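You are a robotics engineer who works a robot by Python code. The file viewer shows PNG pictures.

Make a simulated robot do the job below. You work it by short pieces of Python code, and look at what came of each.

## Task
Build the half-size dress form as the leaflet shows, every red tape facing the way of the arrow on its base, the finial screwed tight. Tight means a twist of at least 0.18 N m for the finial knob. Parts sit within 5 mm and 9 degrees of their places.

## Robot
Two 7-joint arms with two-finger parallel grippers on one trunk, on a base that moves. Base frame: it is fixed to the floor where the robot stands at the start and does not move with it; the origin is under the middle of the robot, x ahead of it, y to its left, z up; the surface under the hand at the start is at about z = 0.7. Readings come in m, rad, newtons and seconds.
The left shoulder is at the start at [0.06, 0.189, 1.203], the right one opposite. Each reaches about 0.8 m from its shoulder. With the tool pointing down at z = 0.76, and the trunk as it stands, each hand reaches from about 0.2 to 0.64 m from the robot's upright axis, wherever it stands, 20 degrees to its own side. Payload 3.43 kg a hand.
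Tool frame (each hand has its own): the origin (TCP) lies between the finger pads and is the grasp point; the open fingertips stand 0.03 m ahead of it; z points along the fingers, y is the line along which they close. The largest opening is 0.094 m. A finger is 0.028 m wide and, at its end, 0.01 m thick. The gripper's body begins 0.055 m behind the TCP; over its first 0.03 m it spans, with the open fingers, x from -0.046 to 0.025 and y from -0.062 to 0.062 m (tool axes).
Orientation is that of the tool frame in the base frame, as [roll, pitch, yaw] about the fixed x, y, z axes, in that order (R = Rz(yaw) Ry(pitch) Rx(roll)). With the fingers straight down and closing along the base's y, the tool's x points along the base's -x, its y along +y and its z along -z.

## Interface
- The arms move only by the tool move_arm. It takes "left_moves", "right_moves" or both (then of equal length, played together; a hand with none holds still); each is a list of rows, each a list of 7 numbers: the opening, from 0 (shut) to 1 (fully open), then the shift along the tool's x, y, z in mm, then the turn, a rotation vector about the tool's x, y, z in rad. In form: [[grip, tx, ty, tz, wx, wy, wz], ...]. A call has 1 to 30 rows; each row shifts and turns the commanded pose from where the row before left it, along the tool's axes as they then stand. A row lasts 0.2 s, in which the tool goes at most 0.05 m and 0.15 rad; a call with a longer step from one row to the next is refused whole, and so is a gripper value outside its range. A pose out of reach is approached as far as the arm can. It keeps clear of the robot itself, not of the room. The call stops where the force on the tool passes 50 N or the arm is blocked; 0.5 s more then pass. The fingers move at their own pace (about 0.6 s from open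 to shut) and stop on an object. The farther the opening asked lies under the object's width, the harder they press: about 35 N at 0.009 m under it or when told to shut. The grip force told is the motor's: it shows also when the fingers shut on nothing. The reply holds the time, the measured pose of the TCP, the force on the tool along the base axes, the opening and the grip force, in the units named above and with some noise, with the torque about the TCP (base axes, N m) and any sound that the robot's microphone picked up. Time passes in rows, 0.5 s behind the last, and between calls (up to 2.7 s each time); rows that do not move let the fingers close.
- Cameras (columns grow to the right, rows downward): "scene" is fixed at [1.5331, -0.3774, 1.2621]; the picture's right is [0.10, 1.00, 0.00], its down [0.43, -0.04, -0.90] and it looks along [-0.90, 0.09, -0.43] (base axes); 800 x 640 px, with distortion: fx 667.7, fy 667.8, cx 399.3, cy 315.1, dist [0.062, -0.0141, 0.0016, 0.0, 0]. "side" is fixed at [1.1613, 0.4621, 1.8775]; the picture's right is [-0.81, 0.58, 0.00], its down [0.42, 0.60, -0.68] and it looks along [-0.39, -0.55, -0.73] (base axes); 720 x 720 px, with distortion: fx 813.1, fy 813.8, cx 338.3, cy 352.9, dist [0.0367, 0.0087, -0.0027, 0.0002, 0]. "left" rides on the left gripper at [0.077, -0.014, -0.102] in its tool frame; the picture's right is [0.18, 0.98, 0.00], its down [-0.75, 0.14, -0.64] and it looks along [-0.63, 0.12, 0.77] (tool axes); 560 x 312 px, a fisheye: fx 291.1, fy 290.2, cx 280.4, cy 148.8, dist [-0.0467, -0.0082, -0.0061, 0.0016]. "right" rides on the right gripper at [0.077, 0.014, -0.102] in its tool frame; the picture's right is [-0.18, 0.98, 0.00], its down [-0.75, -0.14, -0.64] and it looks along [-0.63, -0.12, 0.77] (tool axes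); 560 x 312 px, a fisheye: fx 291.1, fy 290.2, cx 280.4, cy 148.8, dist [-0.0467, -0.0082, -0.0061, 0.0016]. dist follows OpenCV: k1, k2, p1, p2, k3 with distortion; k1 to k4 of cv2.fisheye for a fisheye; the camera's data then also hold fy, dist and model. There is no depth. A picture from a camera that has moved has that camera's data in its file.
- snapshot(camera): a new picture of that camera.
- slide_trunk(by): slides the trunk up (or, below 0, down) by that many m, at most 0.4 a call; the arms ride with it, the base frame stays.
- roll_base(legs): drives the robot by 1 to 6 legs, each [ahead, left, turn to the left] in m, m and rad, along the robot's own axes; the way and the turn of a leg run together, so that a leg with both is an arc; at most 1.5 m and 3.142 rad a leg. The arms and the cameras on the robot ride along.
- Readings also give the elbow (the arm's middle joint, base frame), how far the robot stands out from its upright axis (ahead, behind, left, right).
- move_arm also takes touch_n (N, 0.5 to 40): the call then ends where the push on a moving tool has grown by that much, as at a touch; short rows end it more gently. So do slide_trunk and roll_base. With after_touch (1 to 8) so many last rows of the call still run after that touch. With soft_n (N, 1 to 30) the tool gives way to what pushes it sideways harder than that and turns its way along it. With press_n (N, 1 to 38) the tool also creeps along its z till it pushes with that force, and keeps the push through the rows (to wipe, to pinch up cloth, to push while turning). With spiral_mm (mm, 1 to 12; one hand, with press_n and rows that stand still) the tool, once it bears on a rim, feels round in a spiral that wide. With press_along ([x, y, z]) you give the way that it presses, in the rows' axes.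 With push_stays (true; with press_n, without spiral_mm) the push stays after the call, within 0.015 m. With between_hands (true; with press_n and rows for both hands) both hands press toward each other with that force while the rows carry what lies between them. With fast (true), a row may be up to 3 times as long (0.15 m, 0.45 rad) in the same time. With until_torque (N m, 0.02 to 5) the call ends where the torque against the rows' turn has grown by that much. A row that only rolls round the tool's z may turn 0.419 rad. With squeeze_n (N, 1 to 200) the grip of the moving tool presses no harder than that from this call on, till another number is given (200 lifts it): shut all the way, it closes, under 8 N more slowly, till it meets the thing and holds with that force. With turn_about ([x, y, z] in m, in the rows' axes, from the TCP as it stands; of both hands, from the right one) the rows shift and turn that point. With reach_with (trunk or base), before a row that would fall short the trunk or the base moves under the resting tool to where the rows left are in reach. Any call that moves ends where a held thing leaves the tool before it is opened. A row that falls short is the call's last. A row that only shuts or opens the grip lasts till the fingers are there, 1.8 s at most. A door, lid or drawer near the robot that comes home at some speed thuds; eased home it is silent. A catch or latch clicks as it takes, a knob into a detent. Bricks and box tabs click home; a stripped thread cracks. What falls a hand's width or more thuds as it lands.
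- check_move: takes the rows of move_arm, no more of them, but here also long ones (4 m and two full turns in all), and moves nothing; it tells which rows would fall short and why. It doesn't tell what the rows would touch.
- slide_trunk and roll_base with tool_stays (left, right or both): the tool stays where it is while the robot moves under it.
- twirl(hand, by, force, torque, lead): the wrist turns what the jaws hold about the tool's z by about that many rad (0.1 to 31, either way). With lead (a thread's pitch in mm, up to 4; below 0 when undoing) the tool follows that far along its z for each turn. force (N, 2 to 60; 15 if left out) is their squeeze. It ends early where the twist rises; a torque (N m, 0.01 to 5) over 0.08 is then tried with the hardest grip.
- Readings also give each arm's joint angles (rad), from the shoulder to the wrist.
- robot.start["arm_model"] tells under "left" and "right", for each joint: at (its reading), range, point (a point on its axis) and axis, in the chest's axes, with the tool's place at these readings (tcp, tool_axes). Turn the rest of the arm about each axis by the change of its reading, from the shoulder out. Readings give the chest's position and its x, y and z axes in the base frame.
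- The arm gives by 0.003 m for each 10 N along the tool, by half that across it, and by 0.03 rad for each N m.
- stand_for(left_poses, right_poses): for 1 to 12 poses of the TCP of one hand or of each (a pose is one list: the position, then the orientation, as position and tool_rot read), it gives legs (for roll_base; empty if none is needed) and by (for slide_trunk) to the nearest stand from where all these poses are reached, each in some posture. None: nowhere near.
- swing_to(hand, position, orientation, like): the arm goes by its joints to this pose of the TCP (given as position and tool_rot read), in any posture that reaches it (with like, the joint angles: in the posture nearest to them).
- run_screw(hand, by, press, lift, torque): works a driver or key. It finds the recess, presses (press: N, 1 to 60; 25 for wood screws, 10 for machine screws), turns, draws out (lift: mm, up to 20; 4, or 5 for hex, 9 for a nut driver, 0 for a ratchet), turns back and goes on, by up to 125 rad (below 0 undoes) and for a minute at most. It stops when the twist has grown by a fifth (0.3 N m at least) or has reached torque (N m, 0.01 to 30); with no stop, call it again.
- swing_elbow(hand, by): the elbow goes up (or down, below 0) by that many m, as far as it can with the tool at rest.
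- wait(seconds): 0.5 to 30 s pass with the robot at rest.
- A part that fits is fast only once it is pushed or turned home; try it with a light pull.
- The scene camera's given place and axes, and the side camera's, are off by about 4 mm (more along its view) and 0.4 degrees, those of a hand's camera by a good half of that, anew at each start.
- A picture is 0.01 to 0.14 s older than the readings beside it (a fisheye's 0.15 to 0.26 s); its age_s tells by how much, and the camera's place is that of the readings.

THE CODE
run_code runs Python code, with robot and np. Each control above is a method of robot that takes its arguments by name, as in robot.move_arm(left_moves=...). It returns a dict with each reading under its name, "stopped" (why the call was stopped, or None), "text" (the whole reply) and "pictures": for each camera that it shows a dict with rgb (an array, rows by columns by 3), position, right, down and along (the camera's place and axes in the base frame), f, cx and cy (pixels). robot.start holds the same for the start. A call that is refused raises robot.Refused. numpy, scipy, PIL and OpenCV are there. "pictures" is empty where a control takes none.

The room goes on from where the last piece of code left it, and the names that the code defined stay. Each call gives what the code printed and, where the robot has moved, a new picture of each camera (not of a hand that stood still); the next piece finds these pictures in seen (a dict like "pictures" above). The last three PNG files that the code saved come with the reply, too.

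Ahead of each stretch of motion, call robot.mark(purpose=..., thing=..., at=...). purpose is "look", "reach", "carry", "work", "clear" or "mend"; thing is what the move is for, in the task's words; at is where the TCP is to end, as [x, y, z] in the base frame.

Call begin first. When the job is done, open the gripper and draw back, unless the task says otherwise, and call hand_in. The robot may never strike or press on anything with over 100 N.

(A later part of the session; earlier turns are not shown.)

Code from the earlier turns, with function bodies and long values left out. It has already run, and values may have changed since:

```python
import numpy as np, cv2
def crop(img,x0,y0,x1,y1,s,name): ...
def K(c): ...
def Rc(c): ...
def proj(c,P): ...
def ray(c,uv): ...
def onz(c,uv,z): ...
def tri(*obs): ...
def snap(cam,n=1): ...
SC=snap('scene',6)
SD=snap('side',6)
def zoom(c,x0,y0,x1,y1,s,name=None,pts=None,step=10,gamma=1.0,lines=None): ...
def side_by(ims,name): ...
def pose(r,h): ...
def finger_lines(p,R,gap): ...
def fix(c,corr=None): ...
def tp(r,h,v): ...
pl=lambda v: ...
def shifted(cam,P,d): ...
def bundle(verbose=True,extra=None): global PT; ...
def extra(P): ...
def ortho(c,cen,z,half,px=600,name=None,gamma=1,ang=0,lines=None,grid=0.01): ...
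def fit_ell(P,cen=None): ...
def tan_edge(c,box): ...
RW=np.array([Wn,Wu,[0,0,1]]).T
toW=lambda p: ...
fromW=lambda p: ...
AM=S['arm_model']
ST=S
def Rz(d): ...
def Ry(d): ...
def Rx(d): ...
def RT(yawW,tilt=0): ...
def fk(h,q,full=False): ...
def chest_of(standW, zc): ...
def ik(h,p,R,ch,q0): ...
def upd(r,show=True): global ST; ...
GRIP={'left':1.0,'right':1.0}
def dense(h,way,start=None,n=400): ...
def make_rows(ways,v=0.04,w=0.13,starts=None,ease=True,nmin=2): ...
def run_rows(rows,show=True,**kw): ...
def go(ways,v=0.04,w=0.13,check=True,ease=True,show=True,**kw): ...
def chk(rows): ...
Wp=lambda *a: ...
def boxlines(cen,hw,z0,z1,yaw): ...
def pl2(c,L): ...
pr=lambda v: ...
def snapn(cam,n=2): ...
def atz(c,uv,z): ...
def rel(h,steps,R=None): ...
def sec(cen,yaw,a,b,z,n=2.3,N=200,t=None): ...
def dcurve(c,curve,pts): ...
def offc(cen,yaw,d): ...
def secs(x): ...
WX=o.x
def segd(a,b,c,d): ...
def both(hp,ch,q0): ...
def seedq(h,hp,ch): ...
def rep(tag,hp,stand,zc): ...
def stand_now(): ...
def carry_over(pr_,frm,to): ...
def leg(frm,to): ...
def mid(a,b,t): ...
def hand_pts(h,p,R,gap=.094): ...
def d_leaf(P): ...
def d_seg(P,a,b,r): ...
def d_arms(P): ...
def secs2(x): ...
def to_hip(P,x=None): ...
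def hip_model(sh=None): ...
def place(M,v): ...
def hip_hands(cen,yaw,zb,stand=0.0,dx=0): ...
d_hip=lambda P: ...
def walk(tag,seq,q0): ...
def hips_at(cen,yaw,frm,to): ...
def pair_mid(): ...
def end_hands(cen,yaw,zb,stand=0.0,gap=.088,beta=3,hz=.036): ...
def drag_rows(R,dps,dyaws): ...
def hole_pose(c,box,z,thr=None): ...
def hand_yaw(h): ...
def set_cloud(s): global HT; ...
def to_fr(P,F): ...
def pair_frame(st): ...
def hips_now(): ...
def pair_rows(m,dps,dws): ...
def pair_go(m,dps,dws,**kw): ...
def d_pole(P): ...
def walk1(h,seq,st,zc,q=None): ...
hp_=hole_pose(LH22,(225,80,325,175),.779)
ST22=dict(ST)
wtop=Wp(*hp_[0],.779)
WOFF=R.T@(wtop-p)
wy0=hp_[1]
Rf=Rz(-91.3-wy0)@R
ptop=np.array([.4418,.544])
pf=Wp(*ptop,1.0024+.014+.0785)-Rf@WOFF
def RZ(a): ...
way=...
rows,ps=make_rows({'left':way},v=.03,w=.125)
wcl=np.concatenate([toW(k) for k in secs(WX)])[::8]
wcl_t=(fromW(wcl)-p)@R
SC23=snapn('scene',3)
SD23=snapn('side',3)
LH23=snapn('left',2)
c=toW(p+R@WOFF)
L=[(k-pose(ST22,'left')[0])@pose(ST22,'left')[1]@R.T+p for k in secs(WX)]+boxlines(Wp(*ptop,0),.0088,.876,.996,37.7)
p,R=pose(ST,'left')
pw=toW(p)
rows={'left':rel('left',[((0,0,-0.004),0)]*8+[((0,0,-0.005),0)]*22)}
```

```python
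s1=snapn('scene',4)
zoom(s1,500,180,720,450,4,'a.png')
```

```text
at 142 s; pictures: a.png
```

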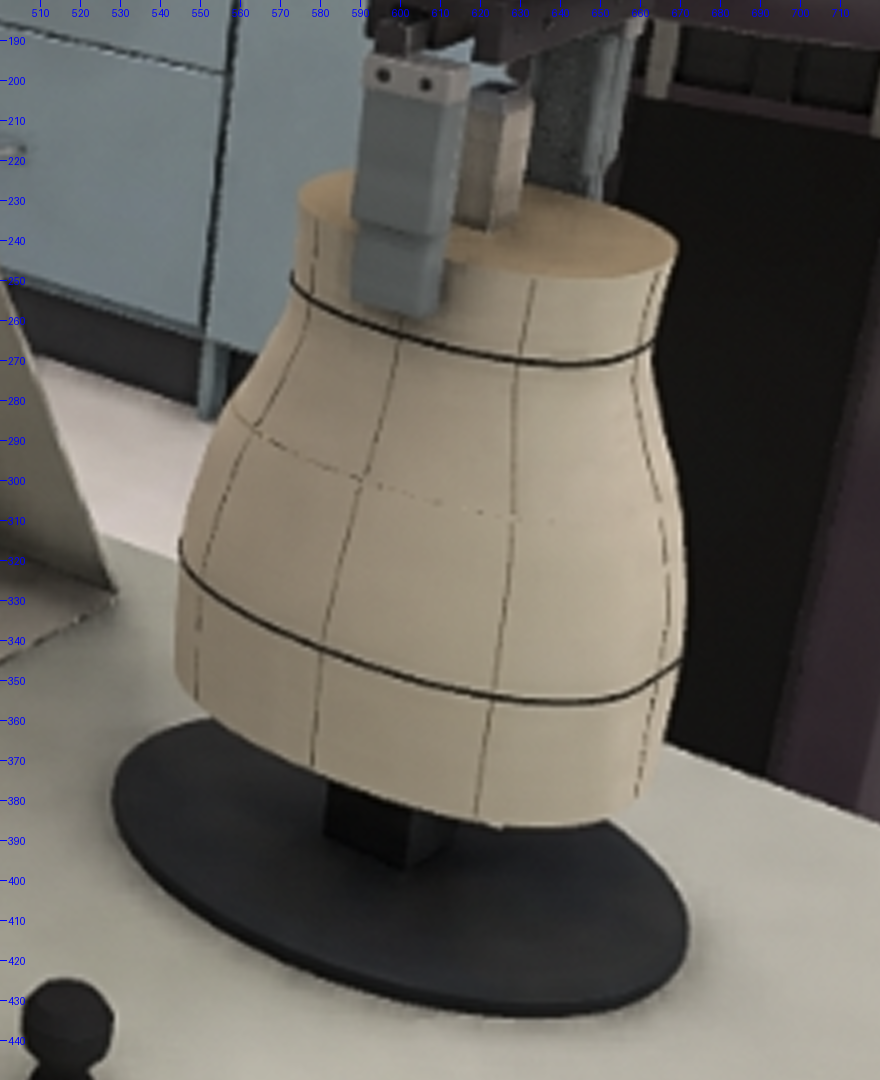

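```python
s2=snapn('side',4)
c1=fix(s1); c2=fix(s2)
def circ(cx,cy,z,r,n=40): 
    a=np.linspace(0,2*np.pi,n); return np.array([Wp(cx+r*np.cos(t),cy+r*np.sin(t),z) for t in a])
L=[circ(0.6848,0.3795,0.9024,0.024),circ(0.6848,0.3795,0.878,0.024)]
a=zoom(c1,355,265,465,375,7,lines=[proj(c1,l) for l in L])
b=zoom(c2,225,335,345,445,7,lines=[proj(c2,l) for l in L])
side_by([a,b],'a.png')
a=zoom(c1,490,415,545,470,12,gamma=0.5)
b=zoom(c2,255,495,310,550,12,gamma=0.5)
side_by([a,b],'b.png')
st=stand_now()
RL=RT(-92)
print('left'); q=walk1('left',[(Wp(0.438,0.5456,1.05),RL),(Wp(0.56,0.543,1.05),RL),(Wp(0.6393,0.5416,0.9),RL),(Wp(0.6393,0.5416,0.742),RL)],st,1.176,np.array(ST['left_joint angles']))
print('right'); q=walk1('right',[(Wp(0.6848,0.3795,0.97),RT(19.6)),(Wp(0.6848,0.3795,0.908),RT(19.6))],st,1.176,np.array(ST['right_joint angles']))
```

```text
left
left [0.438 0.546 1.05 ] [-0.6  -0.04  0.54  2.04 -0.    0.61 -1.1 ] 0.0000 0.000 elbow [0.28 0.63 1.46]
left [0.56  0.543 1.05 ] [-0.45  0.31  0.42  1.64 -0.    0.78 -1.24] 0.0000 0.000 elbow [0.36 0.62 1.42]
left [0.639 0.542 0.9  ] [-0.39  0.84  0.41  1.26 -0.    0.64 -1.3 ] 0.0000 0.000 elbow [0.46 0.6  1.3 ]
left [0.639 0.542 0.742] [-0.39  1.31  0.37  0.96 -0.    0.51 -1.3 ] 0.0000 0.000 elbow [0.48 0.59 1.17]
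right
right [0.685 0.379 0.97 ] [-0.07  0.7   0.32  1.37  0.    0.74 -0.18] 0.0000 0.000 elbow [0.48 0.35 1.35]
right [0.685 0.379 0.908] [-0.07  0.83  0.36  1.32  0.    0.63 -0.18] 0.0000 0.000 elbow [0.5  0.35 1.31]
at 142 s; pictures: a.png, b.png
```

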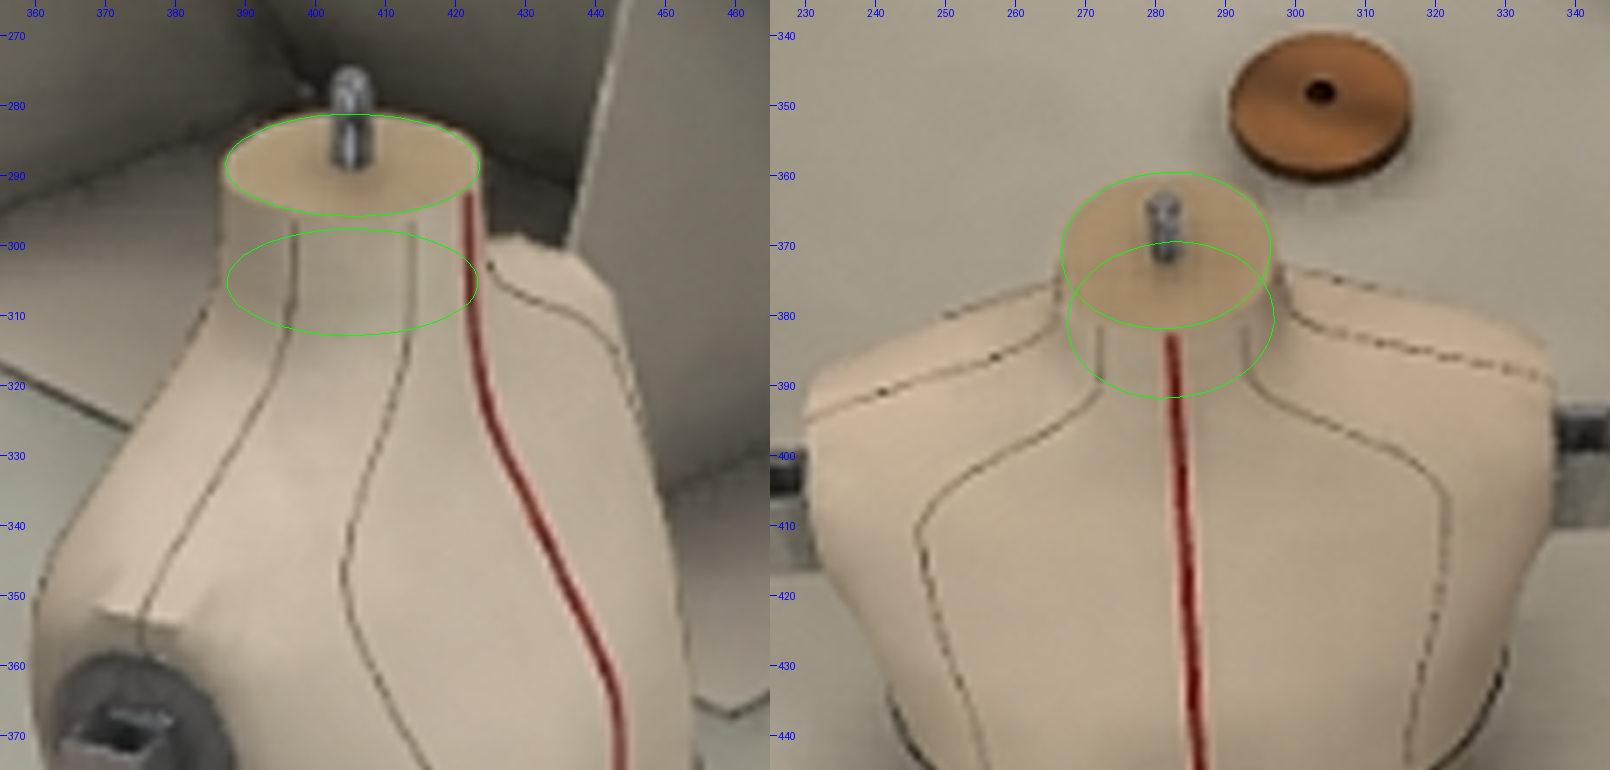

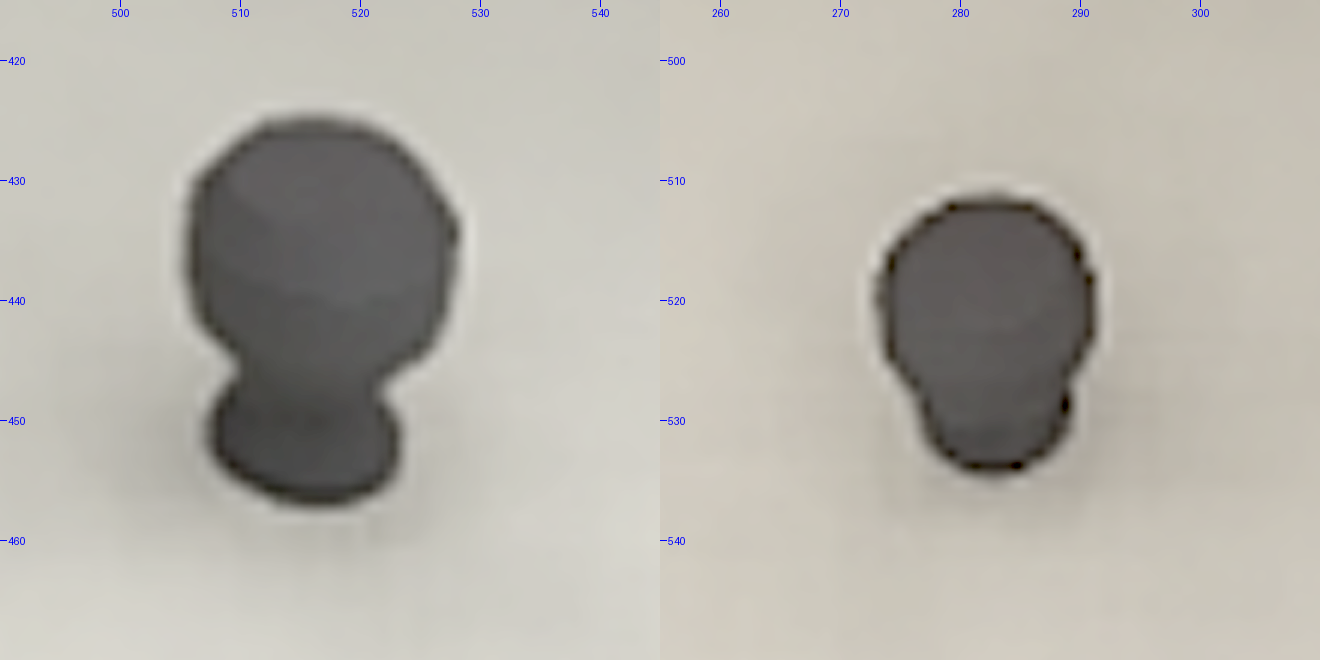

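```python
p,R=pose(ST,'left'); pw=toW(p)
robot.mark(purpose='clear',thing='waist',at=Wp(pw[0],pw[1],1.05).tolist())
rows={'left':rel('left',[((0,0,0),1.0),((0,0,0.008),1.0),((0,0,0.02),1.0),((0,0,0.028),1.0),((0,0,0.024),1.0)])}
r=run_rows(rows,show=False); print(r['stopped'],toW(pose(ST,'left')[0]),r['left_finger_gap'])
if not r['stopped']:
    robot.mark(purpose='reach',thing='finial and chest',at=Wp(0.6393,0.5416,0.80).tolist())
    RL=RT(-92); RR=RT(19.6)
    r=go({'left':[(Wp(0.52,0.544,1.06),RL,0.8),(Wp(0.61,0.542,1.0),RL,0.6),(Wp(0.6393,0.5416,0.89),RL,0.55),(Wp(0.6393,0.5416,0.80),RL,0.55)],
          'right':[(Wp(0.64,0.342,1.035),RR,0.8),(Wp(0.668,0.365,1.02),RR,0.8),(Wp(0.6848,0.3795,0.99),RR,0.8),(Wp(0.6848,0.3795,0.965),RR,0.8)]},v=0.035)
```

```text
None [0.4371 0.545  1.0476] 0.094
stopped: None
  | left joints allow a turn about the tool's z of: [1.571, -4.189]
  | right joints allow a turn about the tool's z of: [3.142, -2.793]
left W [0.6413 0.5409 0.7994] z [ 0.002 -0.008 -1.   ] x [ 0.032  0.999 -0.008] F [ 0.2 -0.1  0.2] T [-0.    0.01 -0.04] gap 0.0518 gf 0.0 q [-0.4, 1.077, 0.456, 1.094, 0.014, 0.51, -1.306]
right W [0.6844 0.3788 0.9658] z [ 0.001 -0.002 -1.   ] x [-0.942 -0.335 -0.   ] F [ 0.6 -0.1 -0.8] T [ 0.   -0.01  0.01] gap 0.0758 gf 0.1 q [-0.068, 0.674, 0.356, 1.398, -0.002, 0.71, -0.182]
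stand W [0.1509 0.4871] 5.22 chest z 1.1768 t 146.6
at 147 s; pictures: scene, right, left, side
```

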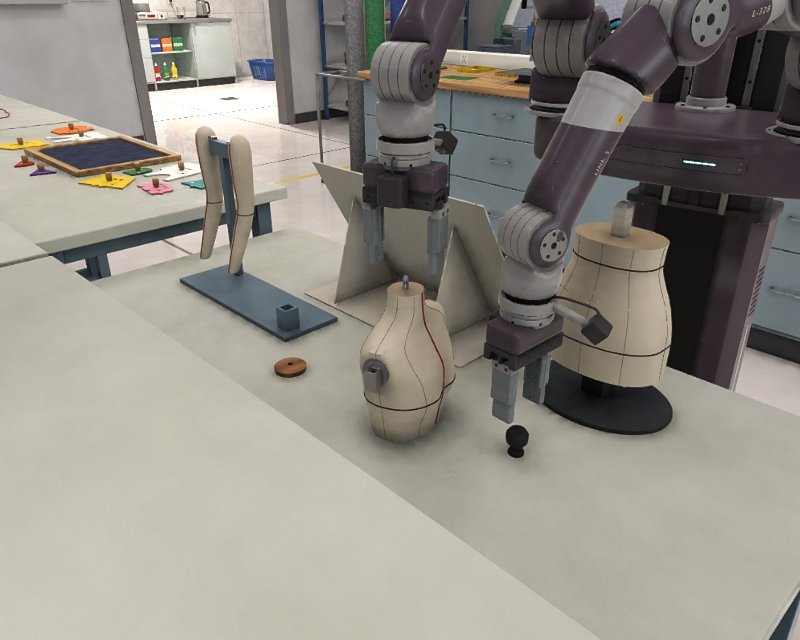

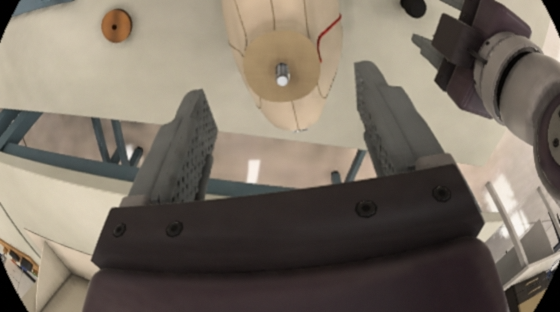

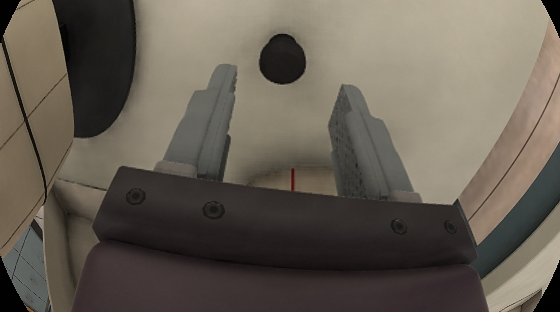

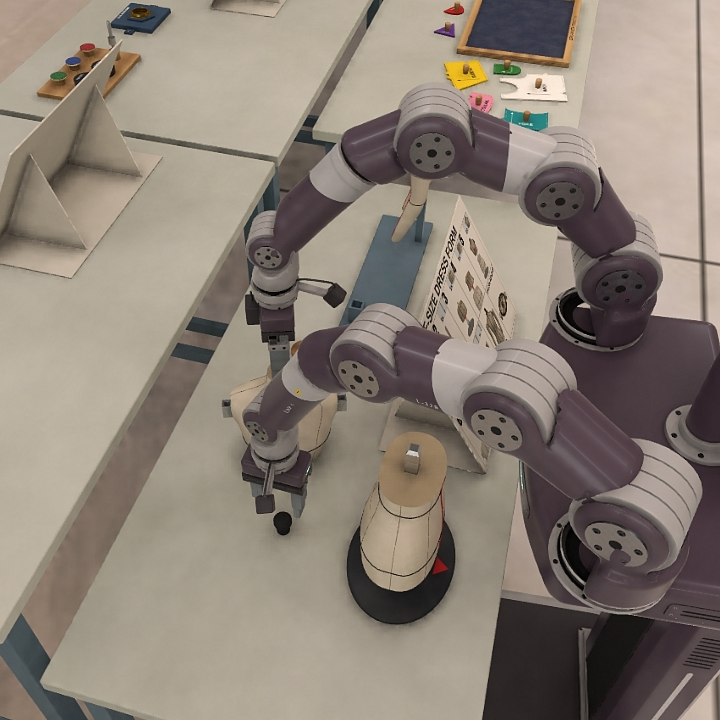

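```python
l1=snapn('left',3); r1=snapn('right',3)
cl=fix(l1); cr=fix(r1)
def sph(c,P,rad,n=40):
    P=np.array(P); d=P-c['position']; D=np.linalg.norm(d); d/=D; a=np.cross(d,[0.3,0.2,1]); a/=np.linalg.norm(a); b=np.cross(d,a)
    rr=rad*np.sqrt(1-(rad/D)**2); C=P-d*rad**2/D
    return np.array([C+rr*(a*np.cos(t)+b*np.sin(t)) for t in np.linspace(0,2*np.pi,n)])
a=zoom(cl,240,15,330,105,9,gamma=0.5,lines=[proj(cl,sph(cl,Wp(0.6393,0.5416,0.7266),0.014)),proj(cl,circ(0.6393,0.5416,0.70,0.0105))])
b=zoom(cr,230,15,335,120,8,lines=[proj(cr,circ(0.6848,0.3795,0.9024,0.024)),proj(cr,circ(0.6848,0.3795,0.919,0.004)),proj(cr,circ(0.6848,0.3795,0.9024,0.004))])
side_by([a,b],'a.png')
zoom(cr,85,0,150,60,10,'b.png',lines=[proj(cr,circ(0.7231,0.1516,0.7105,0.024)),proj(cr,circ(0.7231,0.1516,0.7105,0.004))])
```

```text
at 147 s; pictures: a.png, b.png
```

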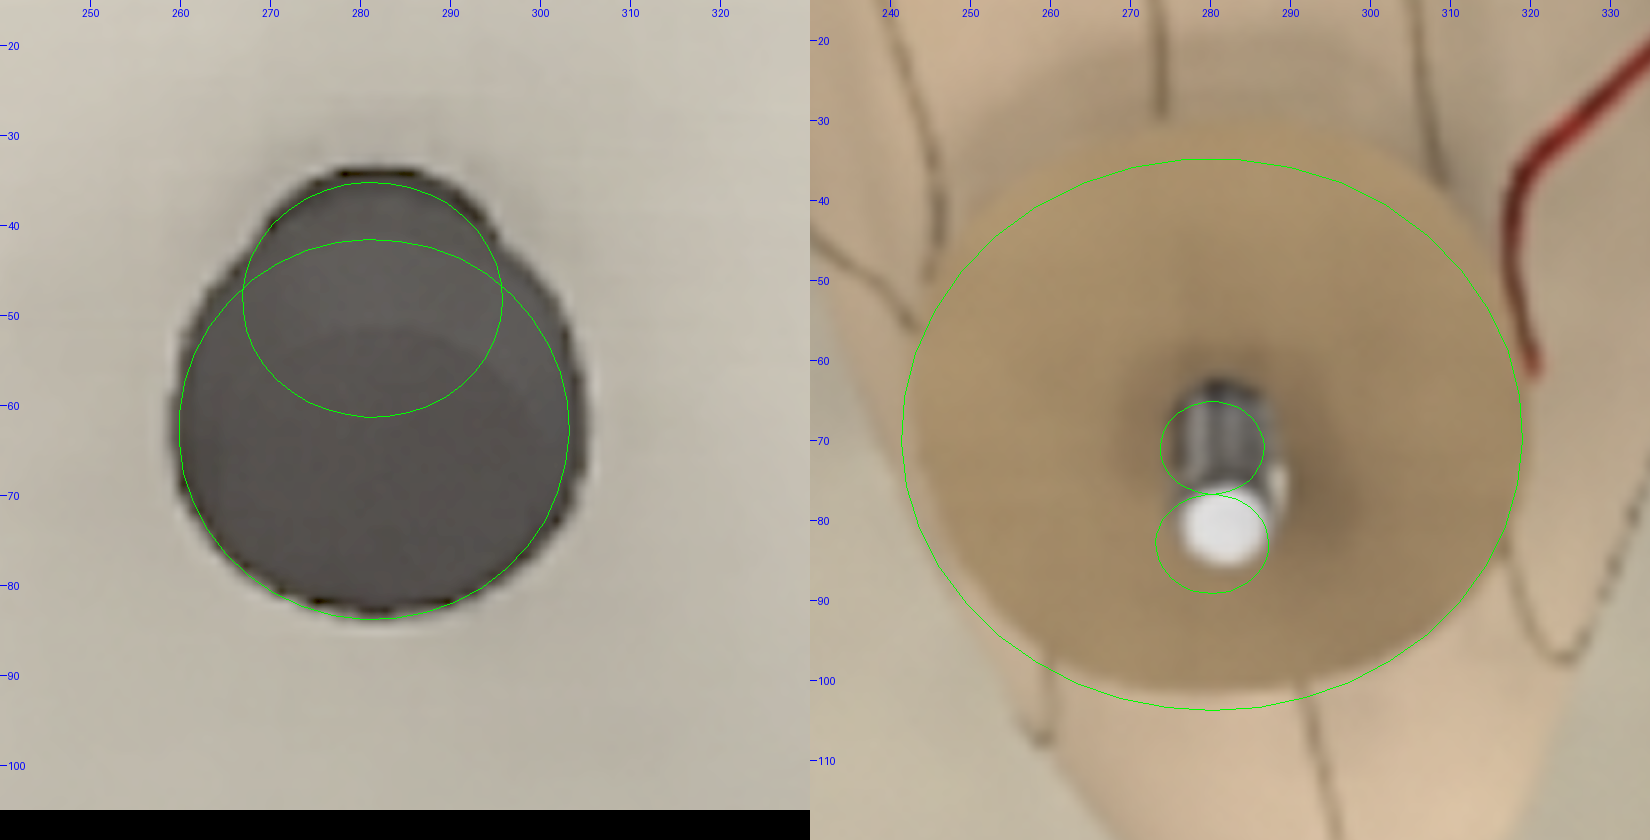

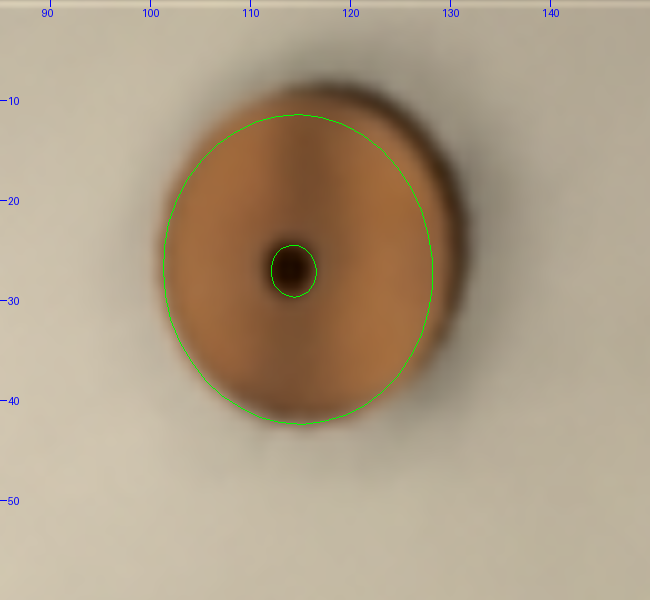

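```python
p,e=tri((cl,(281.9,61.3)),(c1,(516.6,435.8)),(c2,(282.2,520.3))); print('ball',toW(p),e)
print(toW(onz(cl,(281.9,61.3),0.7266)),toW(onz(cl,(281.4,46.8),0.701)))
p,e=tri((cr,(281.8,80.4)),(c1,(405.2,275.7)),(c2,(281.2,364.3))); print('stud top',toW(p),e)
p,e=tri((cr,(281.5,68.0)),(c1,(405.2,288.3)),(c2,(281.7,371.0))); print('stud base',toW(p),e)
print(toW(onz(cr,(281.8,80.4),0.919)),toW(onz(cr,(281.5,68),0.9024)))
print(toW(onz(cr,(320.7,62),0.9024)), toW(onz(cr,[(243.3,68),(281,30.5),(281,101.3)],0.9024)))
```

```text
ball [0.6394 0.542  0.7266] [0.0005, 0.0002, 0.0003]
[0.6394 0.5426 0.7266] [0.639  0.5433 0.701 ]
stud top [0.6839 0.3798 0.9194] [0.001, 0.0015, 0.001]
stud base [0.684  0.3795 0.9019] [0.0012, 0.0009, 0.0006]
[0.683  0.3801 0.919 ] [0.6826 0.3799 0.9024]
[0.6744 0.4028 0.9024] [[0.686  0.3567 0.9024]
 [0.6584 0.3757 0.9024]
 [0.7065 0.3834 0.9024]]
at 147 s; pictures: none, as the robot has not moved
```

```python
robot.mark(purpose='reach',thing='finial and chest',at=Wp(0.6835,0.3798,0.909).tolist())
RR=RT(20.0)
r=go({'left':[(Wp(0.6394,0.5423,0.765),RL,0.5),(Wp(0.6394,0.5423,0.742),RL,0.45)],
      'right':[(Wp(0.6835,0.3798,0.932),RR,0.72),(Wp(0.6835,0.3798,0.909),RR,0.68)]},v=0.012,touch_n=5)
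```

```text
stopped: None
  | left joints allow a turn about the tool's z of: [1.571, -4.189]
  | right joints allow a turn about the tool's z of: [3.142, -2.793]
left W [0.6391 0.5417 0.7404] z [-0.004  0.002 -1.   ] x [0.032 0.999 0.002] F [-1.3  0.3 -0.1] T [ 0.    0.04 -0.01] gap 0.0428 gf 0.1 q [-0.401, 1.274, 0.422, 0.955, -0.002, 0.492, -1.292]
right W [0.6832 0.3812 0.9077] z [-0.007  0.001 -1.   ] x [-0.939 -0.343  0.006] F [ 0.6  0.6 -0.7] T [-0.04 -0.   -0.01] gap 0.0642 gf 0.2 q [-0.072, 0.796, 0.393, 1.34, 0.002, 0.616, -0.19]
stand W [0.1509 0.4871] 5.22 chest z 1.1768 t 149.5
at 149 s; pictures: scene, right, left, side
```

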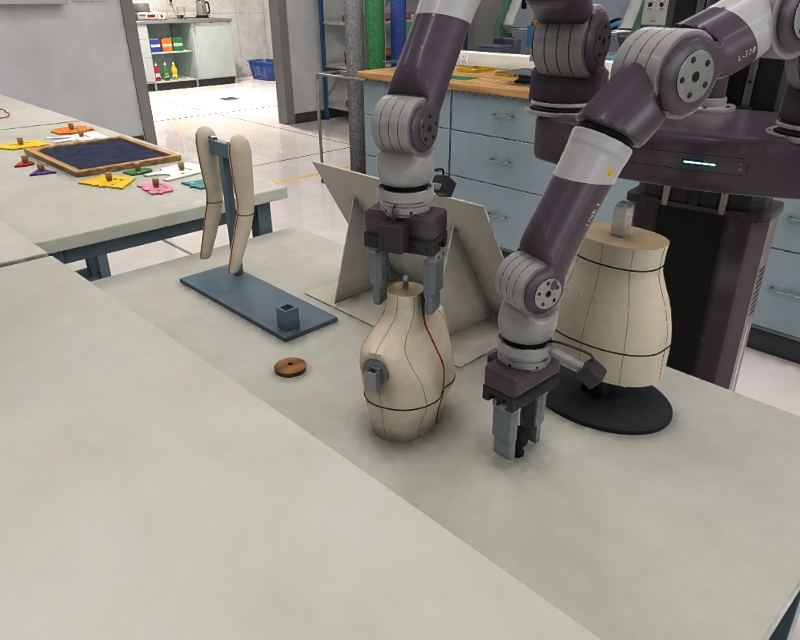

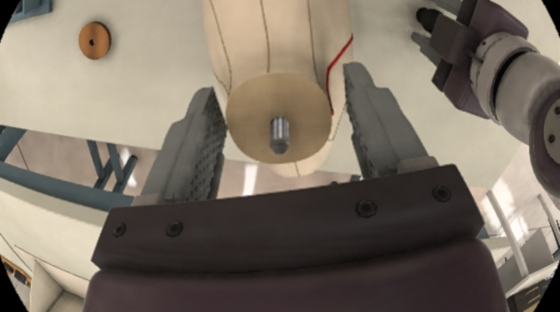

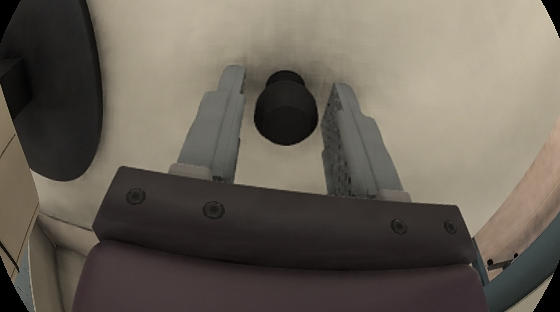

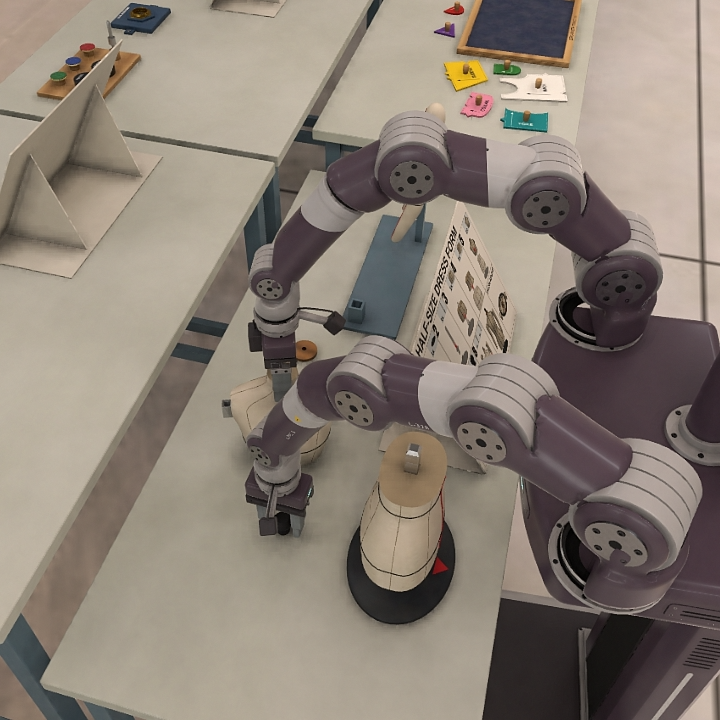

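```python
rows={'left':rel('left',[((0,0.0005,0.0008),0.39),((0,0,0),0.33),((0,0,0),0.27),((0,0,0),0.15),((0,0,0),0.0)]),
      'right':rel('right',[((0,-0.0011,0.001),0.62),((0,0,0),0.56),((0,0,0),0.49),((0,0,0),0.3),((0,0,0),0.0)])}
r=run_rows(rows)
l2=snapn('left',2); r2=snapn('right',2)
side_by([zoom(l2,200,30,380,200,4,gamma=0.5),zoom(r2,190,30,380,200,4)],'a.png')
```

```text
stopped: None
  | left joints allow a turn about the tool's z of: [1.571, -4.189]
  | right joints allow a turn about the tool's z of: [3.142, -2.793]
left W [0.6396 0.543  0.7427] z [-0.006  0.    -1.   ] x [0.033 0.999 0.   ] F [ 0.6 -0.2  0.1] T [ 0.06 -0.   -0.03] gap 0.0284 gf 34.6 q [-0.4, 1.269, 0.424, 0.956, 0.002, 0.492, -1.297]
right W [0.6849 0.3802 0.9098] z [-0.001  0.    -1.   ] x [-0.94  -0.342  0.001] F [-0.3 -1.7 -0.4] T [-0.11 -0.03 -0.01] gap 0.0508 gf 34.6 q [-0.07, 0.787, 0.396, 1.347, -0.002, 0.611, -0.187]
stand W [0.1509 0.487 ] 5.22 chest z 1.1768 t 151.8
at 152 s; pictures: scene, right, left, side, a.png
```

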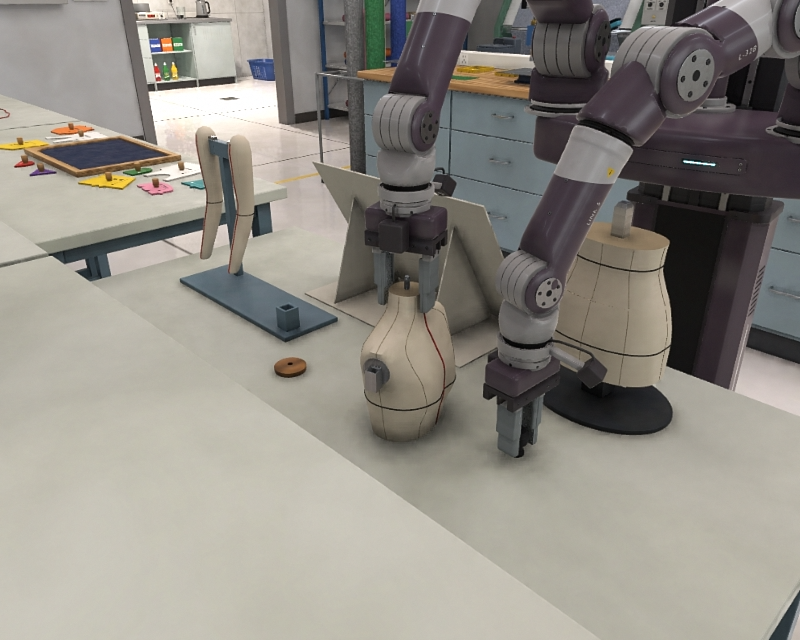

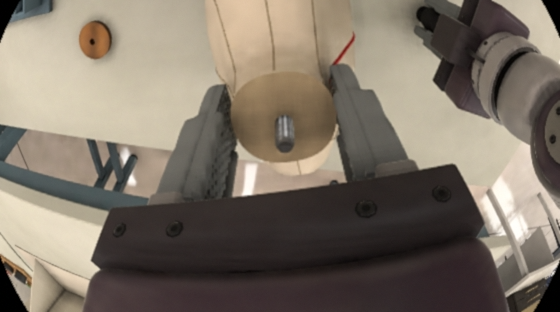

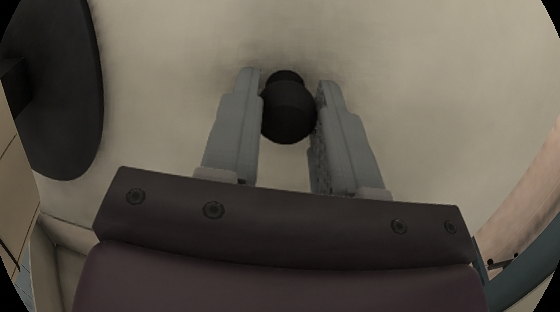

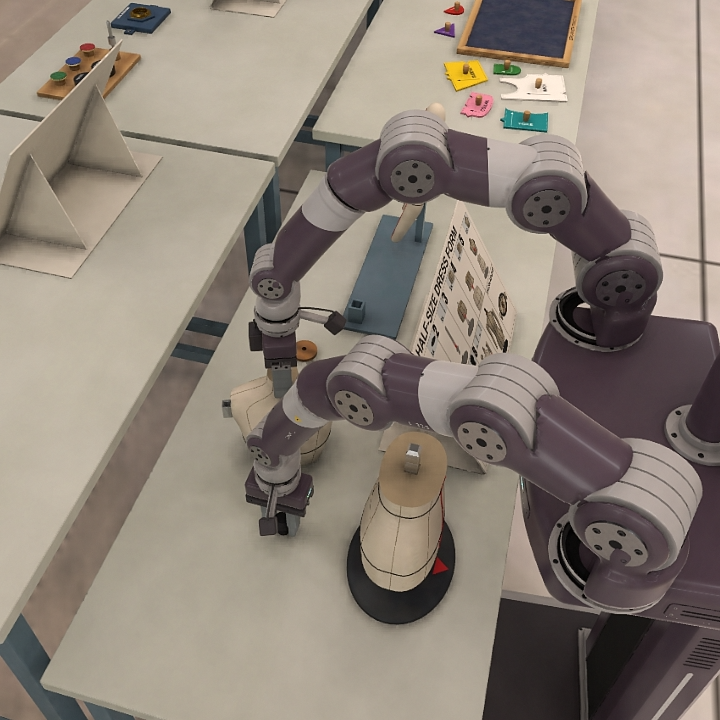

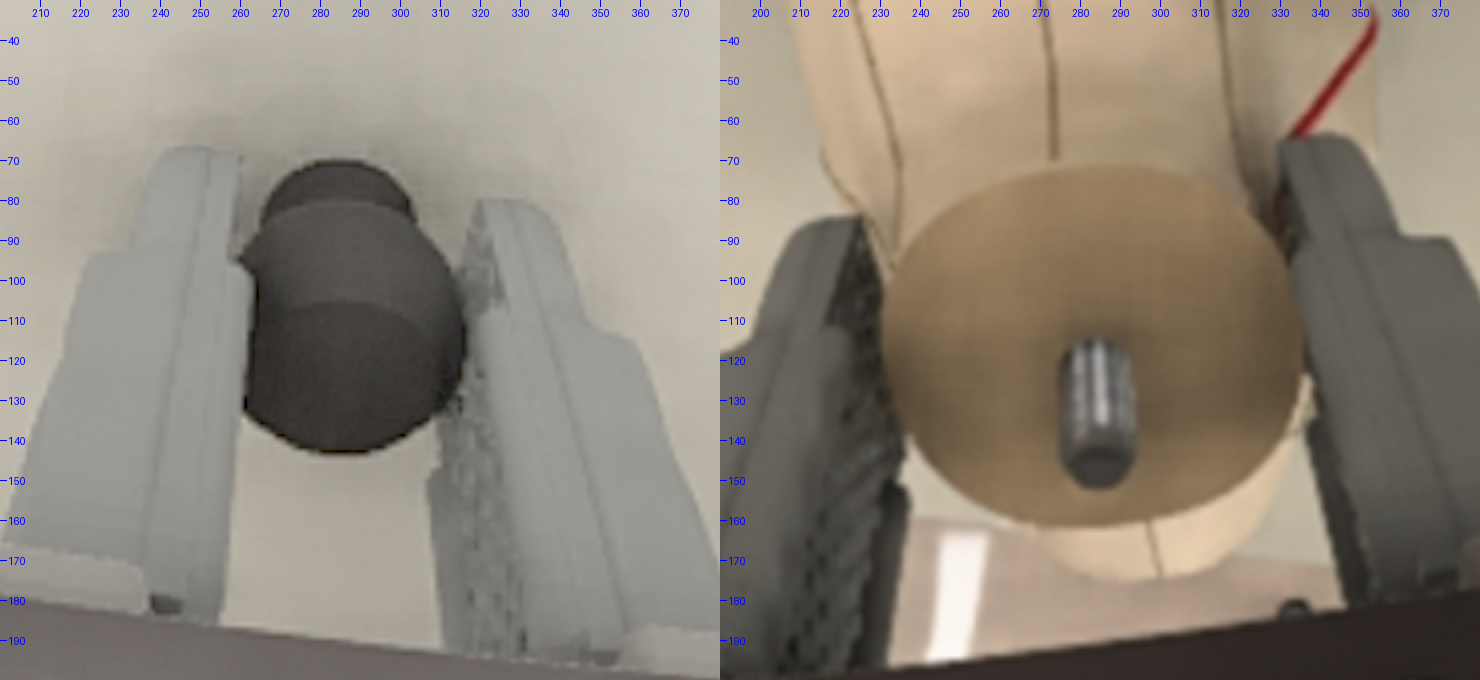

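```python
robot.mark(purpose='carry',thing='chest',at=Wp(0.442,0.5438,1.22).tolist())
steps=[((0,0,0.002),0),((0,0,0.005),0),((0,0,0.008),0),((0,0,0.01),0),((0,0,0.008),0),((0,0,0.004),0)]
r=run_rows({'left':rel('left',steps),'right':rel('right',steps)})
```

```text
stopped: None
  | left joints allow a turn about the tool's z of: [1.571, -4.189]
  | right joints allow a turn about the tool's z of: [3.142, -2.793]
left W [0.6398 0.5422 0.779 ] z [-0.006  0.    -1.   ] x [0.033 0.999 0.   ] F [ 0.5  0.3 -0.9] T [-0.02  0.   -0.01] gap 0.0284 gf 34.6 q [-0.401, 1.141, 0.449, 1.049, 0.002, 0.506, -1.295]
right W [0.6836 0.3814 0.9471] z [-0.003  0.003 -1.   ] x [-0.939 -0.343  0.002] F [ 0.4  0.6 -3.2] T [-0.03 -0.01  0.  ] gap 0.0508 gf 34.6 q [-0.07, 0.707, 0.375, 1.382, 0.003, 0.677, -0.194]
stand W [0.1509 0.4871] 5.22 chest z 1.1768 t 153.5
at 153 s; pictures: scene, right, left, side
```

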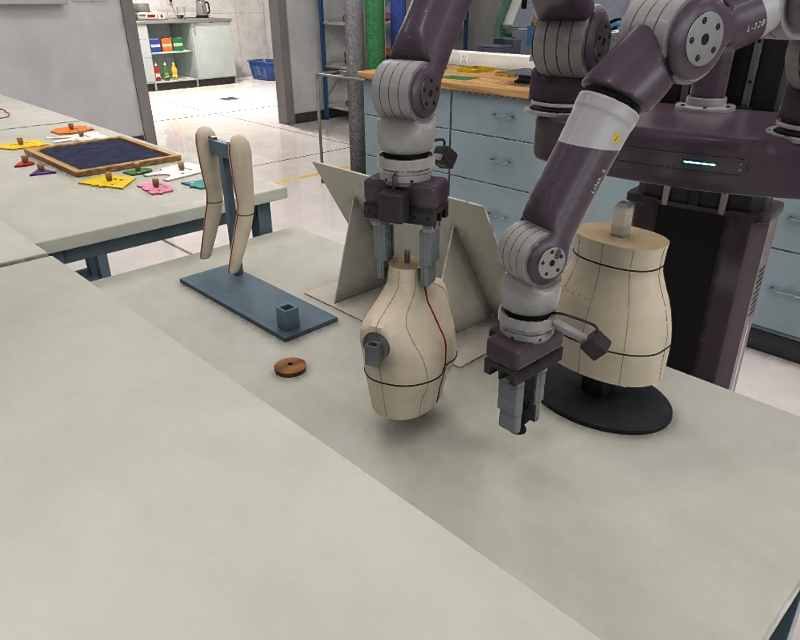

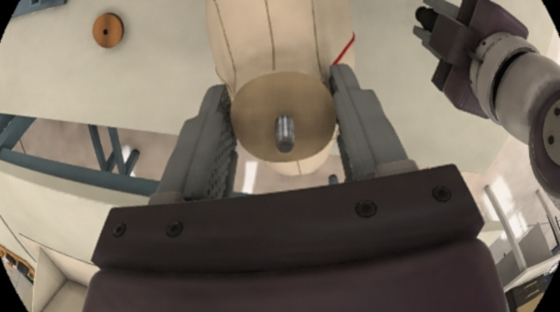

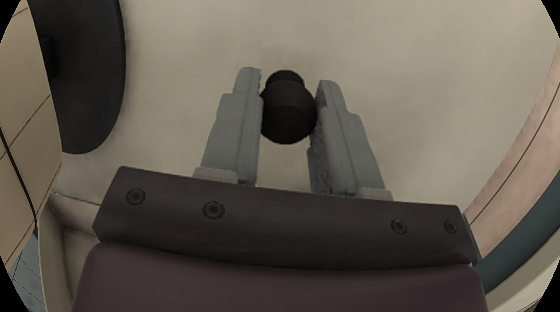

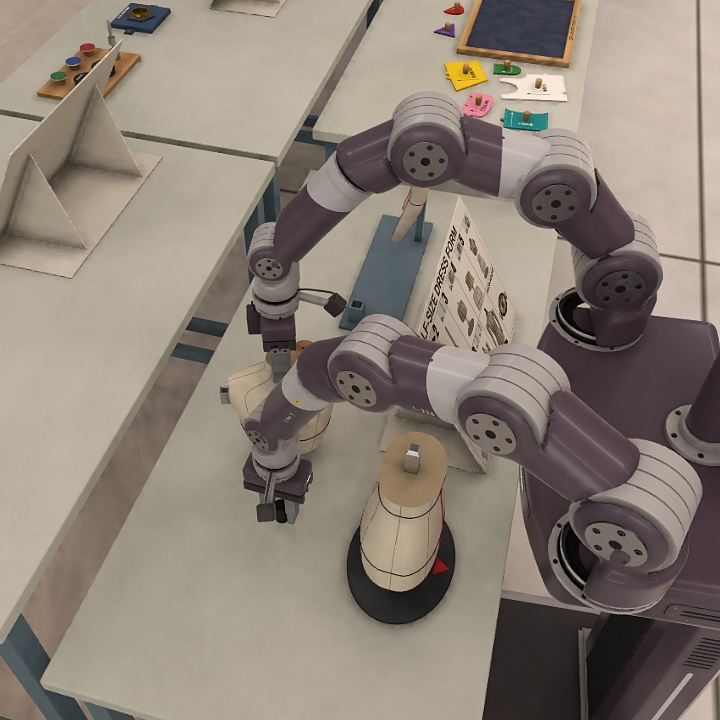

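```python
st=stand_now(); zc=1.35; dz=zc-ST['chest position'][2]
seqR=[(Wp(0.6836,0.3814,0.9471+dz),RT(20)),(Wp(0.63,0.415,1.20),RT(38)),(Wp(0.53,0.485,1.228),RT(66)),(Wp(0.442,0.5438,1.228),RT(88.7)),(Wp(0.442,0.5438,1.162),RT(88.7))]
q=walk1('right',seqR,st,zc,np.array(ST['right_joint angles']))
seqL=[(Wp(0.6398,0.5422,0.779+dz),RL),(Wp(0.615,0.66,1.05),RT(-80)),(Wp(0.56,0.76,1.13),RT(-66)),(Wp(0.50,0.80,1.17),RT(-60)),(Wp(0.46,0.68,1.24),RT(-70)),(Wp(0.442,0.5438,1.23),RT(-80)),(Wp(0.442,0.5438,1.20),RT(-80))]
q=walk1('left',seqL,st,zc,np.array(ST['left_joint angles']))
print(AM['left']['range'],AM['right']['range'])
for z in (1.10,1.12,1.14,1.16):
    print(z); q=walk1('right',[(Wp(0.7231,0.1516,0.80),RT(0)),(Wp(0.7231,0.1516,0.7315),RT(0))],st,z,np.array(ST['right_joint angles']))
```

```text
right [0.684 0.381 1.12 ] [-0.07  0.74  0.36  1.35  0.    0.7  -0.19] 0.0000 0.000 elbow [0.49 0.35 1.51]
right [0.63  0.415 1.2  ] [-0.17  0.45  0.36  1.58  0.    0.76 -0.4 ] 0.0000 0.000 elbow [0.43 0.36 1.58]
right [0.53  0.485 1.228] [-0.44  0.21  0.4   1.83  0.    0.7  -0.62] 0.0000 0.000 elbow [0.36 0.38 1.62]
right [0.442 0.544 1.228] [-0.74  0.11  0.43  1.95  0.    0.65 -0.72] 0.0000 0.000 elbow [0.31 0.4  1.63]
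right [0.442 0.544 1.162] [-0.74  0.23  0.53  1.92  0.    0.45 -0.72] 0.0000 0.000 elbow [0.34 0.43 1.6 ]
left [0.64  0.542 0.952] [-0.39  1.17  0.43  1.02 -0.    0.53 -1.3 ] 0.0000 0.000 elbow [0.48 0.59 1.37]
left [0.615 0.66  1.05 ] [-0.14  0.75  0.52  1.4  -0.    0.47 -1.34] 0.0000 0.000 elbow [0.46 0.67 1.48]
left [0.56 0.76 1.13] [ 0.12  0.43  0.54  1.68 -0.    0.5  -1.36] 0.0000 0.000 elbow [0.4  0.73 1.56]
left [0.5  0.8  1.17] [ 0.27  0.22  0.54  1.87 -0.    0.5  -1.41] 0.0000 0.000 elbow [0.35 0.74 1.6 ]
left [0.46 0.68 1.24] [-0.1  -0.08  0.47  2.11 -0.    0.64 -1.21] 0.0000 0.000 elbow [0.27 0.68 1.64]
left [0.442 0.544 1.23 ] [-0.6  -0.01  0.48  2.05 -0.    0.62 -0.89] 0.0000 0.000 elbow [0.28 0.63 1.63]
left [0.442 0.544 1.2  ] [-0.6   0.04  0.54  2.05 -0.    0.52 -0.89] 0.0000 0.000 elbow [0.3  0.62 1.62]
[[-2.25147, 2.25147], [-0.31416, 2.70526], [-0.45379, 1.65806], [0.03491, 2.56563], [-2.86234, 2.86234], [-2.00713, 0.95993], [-3.00197, 3.00197]] [[-2.25147, 2.25147], [-0.31416, 2.70526], [-0.45379, 1.65806], [0.03491, 2.56563], [-2.86234, 2.86234], [-2.00713, 0.95993], [-3.00197, 3.00197]]
1.1
right [0.723 0.152 0.8  ] [ 0.39  1.11  0.24  1.01  0.    0.78 -0.3 ] 0.0000 0.000 elbow [0.52 0.22 1.17]
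right [0.723 0.152 0.732] [ 0.39  1.31  0.22  0.88  0.    0.74 -0.3 ] 0.0000 0.000 elbow [0.53 0.21 1.11]
1.12
right [0.723 0.152 0.8  ] [ 0.39  1.17  0.24  0.98  0.    0.76 -0.3 ] 0.0000 0.000 elbow [0.52 0.21 1.18]
right [0.723 0.152 0.732] [ 0.39  1.38  0.2   0.83  0.    0.73 -0.3 ] 0.0000 0.000 elbow [0.53 0.21 1.11]
1.14
right [0.723 0.152 0.8  ] [ 0.39  1.22  0.23  0.94  0.    0.75 -0.3 ] 0.0000 0.000 elbow [0.52 0.21 1.18]
right [0.723 0.152 0.732] [ 0.39  1.46  0.18  0.78  0.    0.73 -0.3 ] 0.0000 0.000 elbow [0.53 0.21 1.11]
1.16
right [0.723 0.152 0.8  ] [ 0.39  1.29  0.22  0.9   0.    0.74 -0.3 ] 0.0000 0.000 elbow [0.52 0.21 1.18]
right [0.723 0.152 0.732] [ 0.39  1.54  0.15  0.71  0.    0.74 -0.3 ] 0.0000 0.000 elbow [0.52 0.21 1.11]
at 153 s; pictures: none, as the robot has not moved
```

```python
r=upd(robot.slide_trunk(by=float(dz)))
if not r['stopped']:
    r=go({'right':[(Wp(0.655,0.397,1.185),RT(30),0),(Wp(0.59,0.44,1.226),RT(50),0),(Wp(0.51,0.495,1.232),RT(72),0),(Wp(0.442,0.5438,1.228),RT(88.7),0)],
          'left':[(Wp(0.625,0.64,1.03),RT(-82),0),(Wp(0.59,0.73,1.10),RT(-72),0),(Wp(0.54,0.785,1.15),RT(-64),0),(Wp(0.50,0.80,1.17),RT(-60),0)]},v=0.028,w=0.08)
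```

```text
stopped: None
left W [0.64   0.5415 0.9521] z [-0.006  0.    -1.   ] x [0.033 0.999 0.   ] F [ 0.5 -0.9  0.7] T [-0.02 -0.04 -0.01] gap 0.0284 gf 35.0 q [-0.401, 1.14, 0.45, 1.049, 0.002, 0.504, -1.295]
right W [0.6856 0.3808 1.1188] z [-0.003  0.003 -1.   ] x [-0.939 -0.343  0.002] F [-1.   0.3 -3.4] T [ 0.01  0.02 -0.01] gap 0.0508 gf 34.5 q [-0.07, 0.712, 0.363, 1.391, 0.003, 0.675, -0.192]
stand W [0.1509 0.4871] 5.22 chest z 1.3492 t 156.0
stopped: None
  | left joints allow a turn about the tool's z of: [1.571, -4.363]
  | right joints allow a turn about the tool's z of: [3.665, -2.269]
left W [0.4984 0.8001 1.1711] z [ 0.005 -0.001 -1.   ] x [-0.498  0.867 -0.003] F [-0.8 -0.  -0.5] T [ 0.    0.   -0.02] gap 0.0284 gf 34.6 q [0.279, 0.168, 0.593, 1.883, 0.005, 0.492, -1.426]
right W [0.4387 0.5442 1.2275] z [ 0.002 -0.    -1.   ] x [-0.024 -1.     0.   ] F [ 0.5 -0.5 -2.7] T [-0.01 -0.   -0.01] gap 0.0508 gf 34.7 q [-0.759, 0.086, 0.443, 1.965, -0.002, 0.648, -0.695]
stand W [0.1509 0.4871] 5.22 chest z 1.3494 t 161.0
at 161 s; pictures: scene, right, left, side
```

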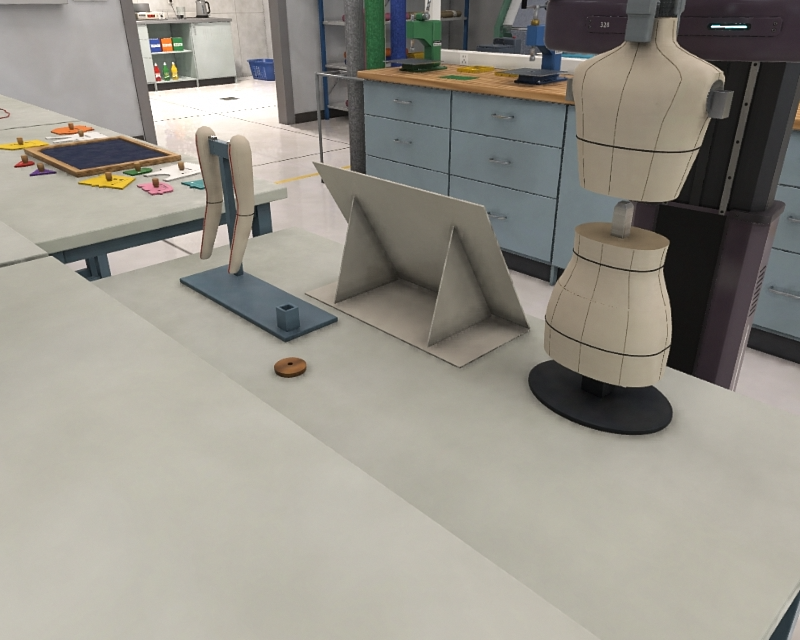

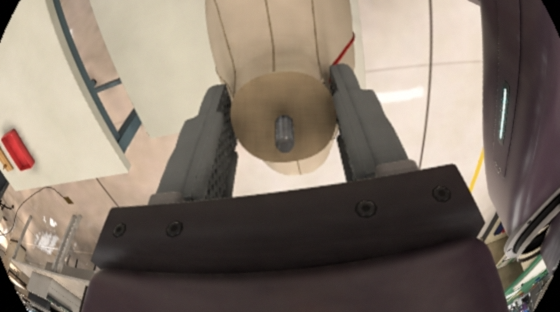

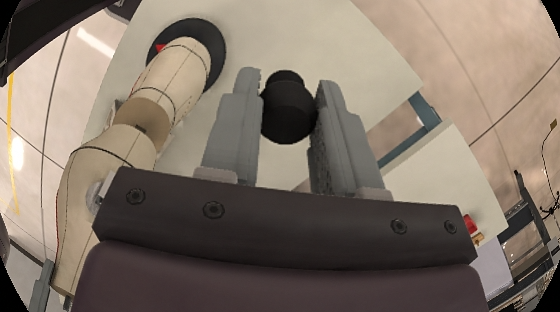

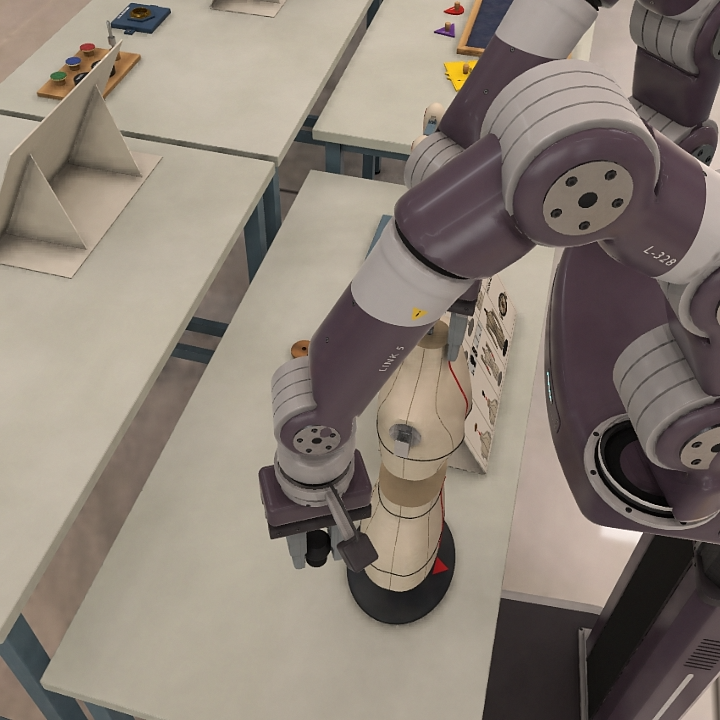

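```python
s1=snapn('scene',5); s2=snapn('side',5); l1=snapn('left',5)
c1,c2,cl=fix(s1),fix(s2),fix(l1)
def ell(cx,cy,z,a,b,hd=-91.3,n=60,ex=2.0):
    t=np.linspace(0,2*np.pi,n); u=a*np.sign(np.cos(t))*np.abs(np.cos(t))**(2/ex); v=b*np.sign(np.sin(t))*np.abs(np.sin(t))**(2/ex)
    h=np.radians(hd); return np.array([Wp(cx+x*np.cos(h)-y*np.sin(h),cy+x*np.sin(h)+y*np.cos(h),z) for x,y in zip(u,v)])
# waist top outline points in scene
a=zoom(c1,560,130,720,270,7,step=10,lines=[proj(c1,ell(0.4415,0.544,0.9535,0.064,0.0455)),proj(c1,ell(0.4415,0.544,1.02,0.064,0.0455))])
a.save('a.png')
b=zoom(c2,360,410,480,530,7,lines=[proj(c2,ell(0.4415,0.544,0.9535,0.064,0.0455)),proj(c2,ell(0.4415,0.544,1.02,0.064,0.0455))])
c=zoom(cl,60,70,190,190,7,lines=[proj(cl,ell(0.4415,0.544,0.9535,0.064,0.0455)),proj(cl,ell(0.4415,0.544,1.02,0.064,0.0455))])
side_by([b,c],'b.png')
```

```text
at 161 s; pictures: a.png, b.png
```

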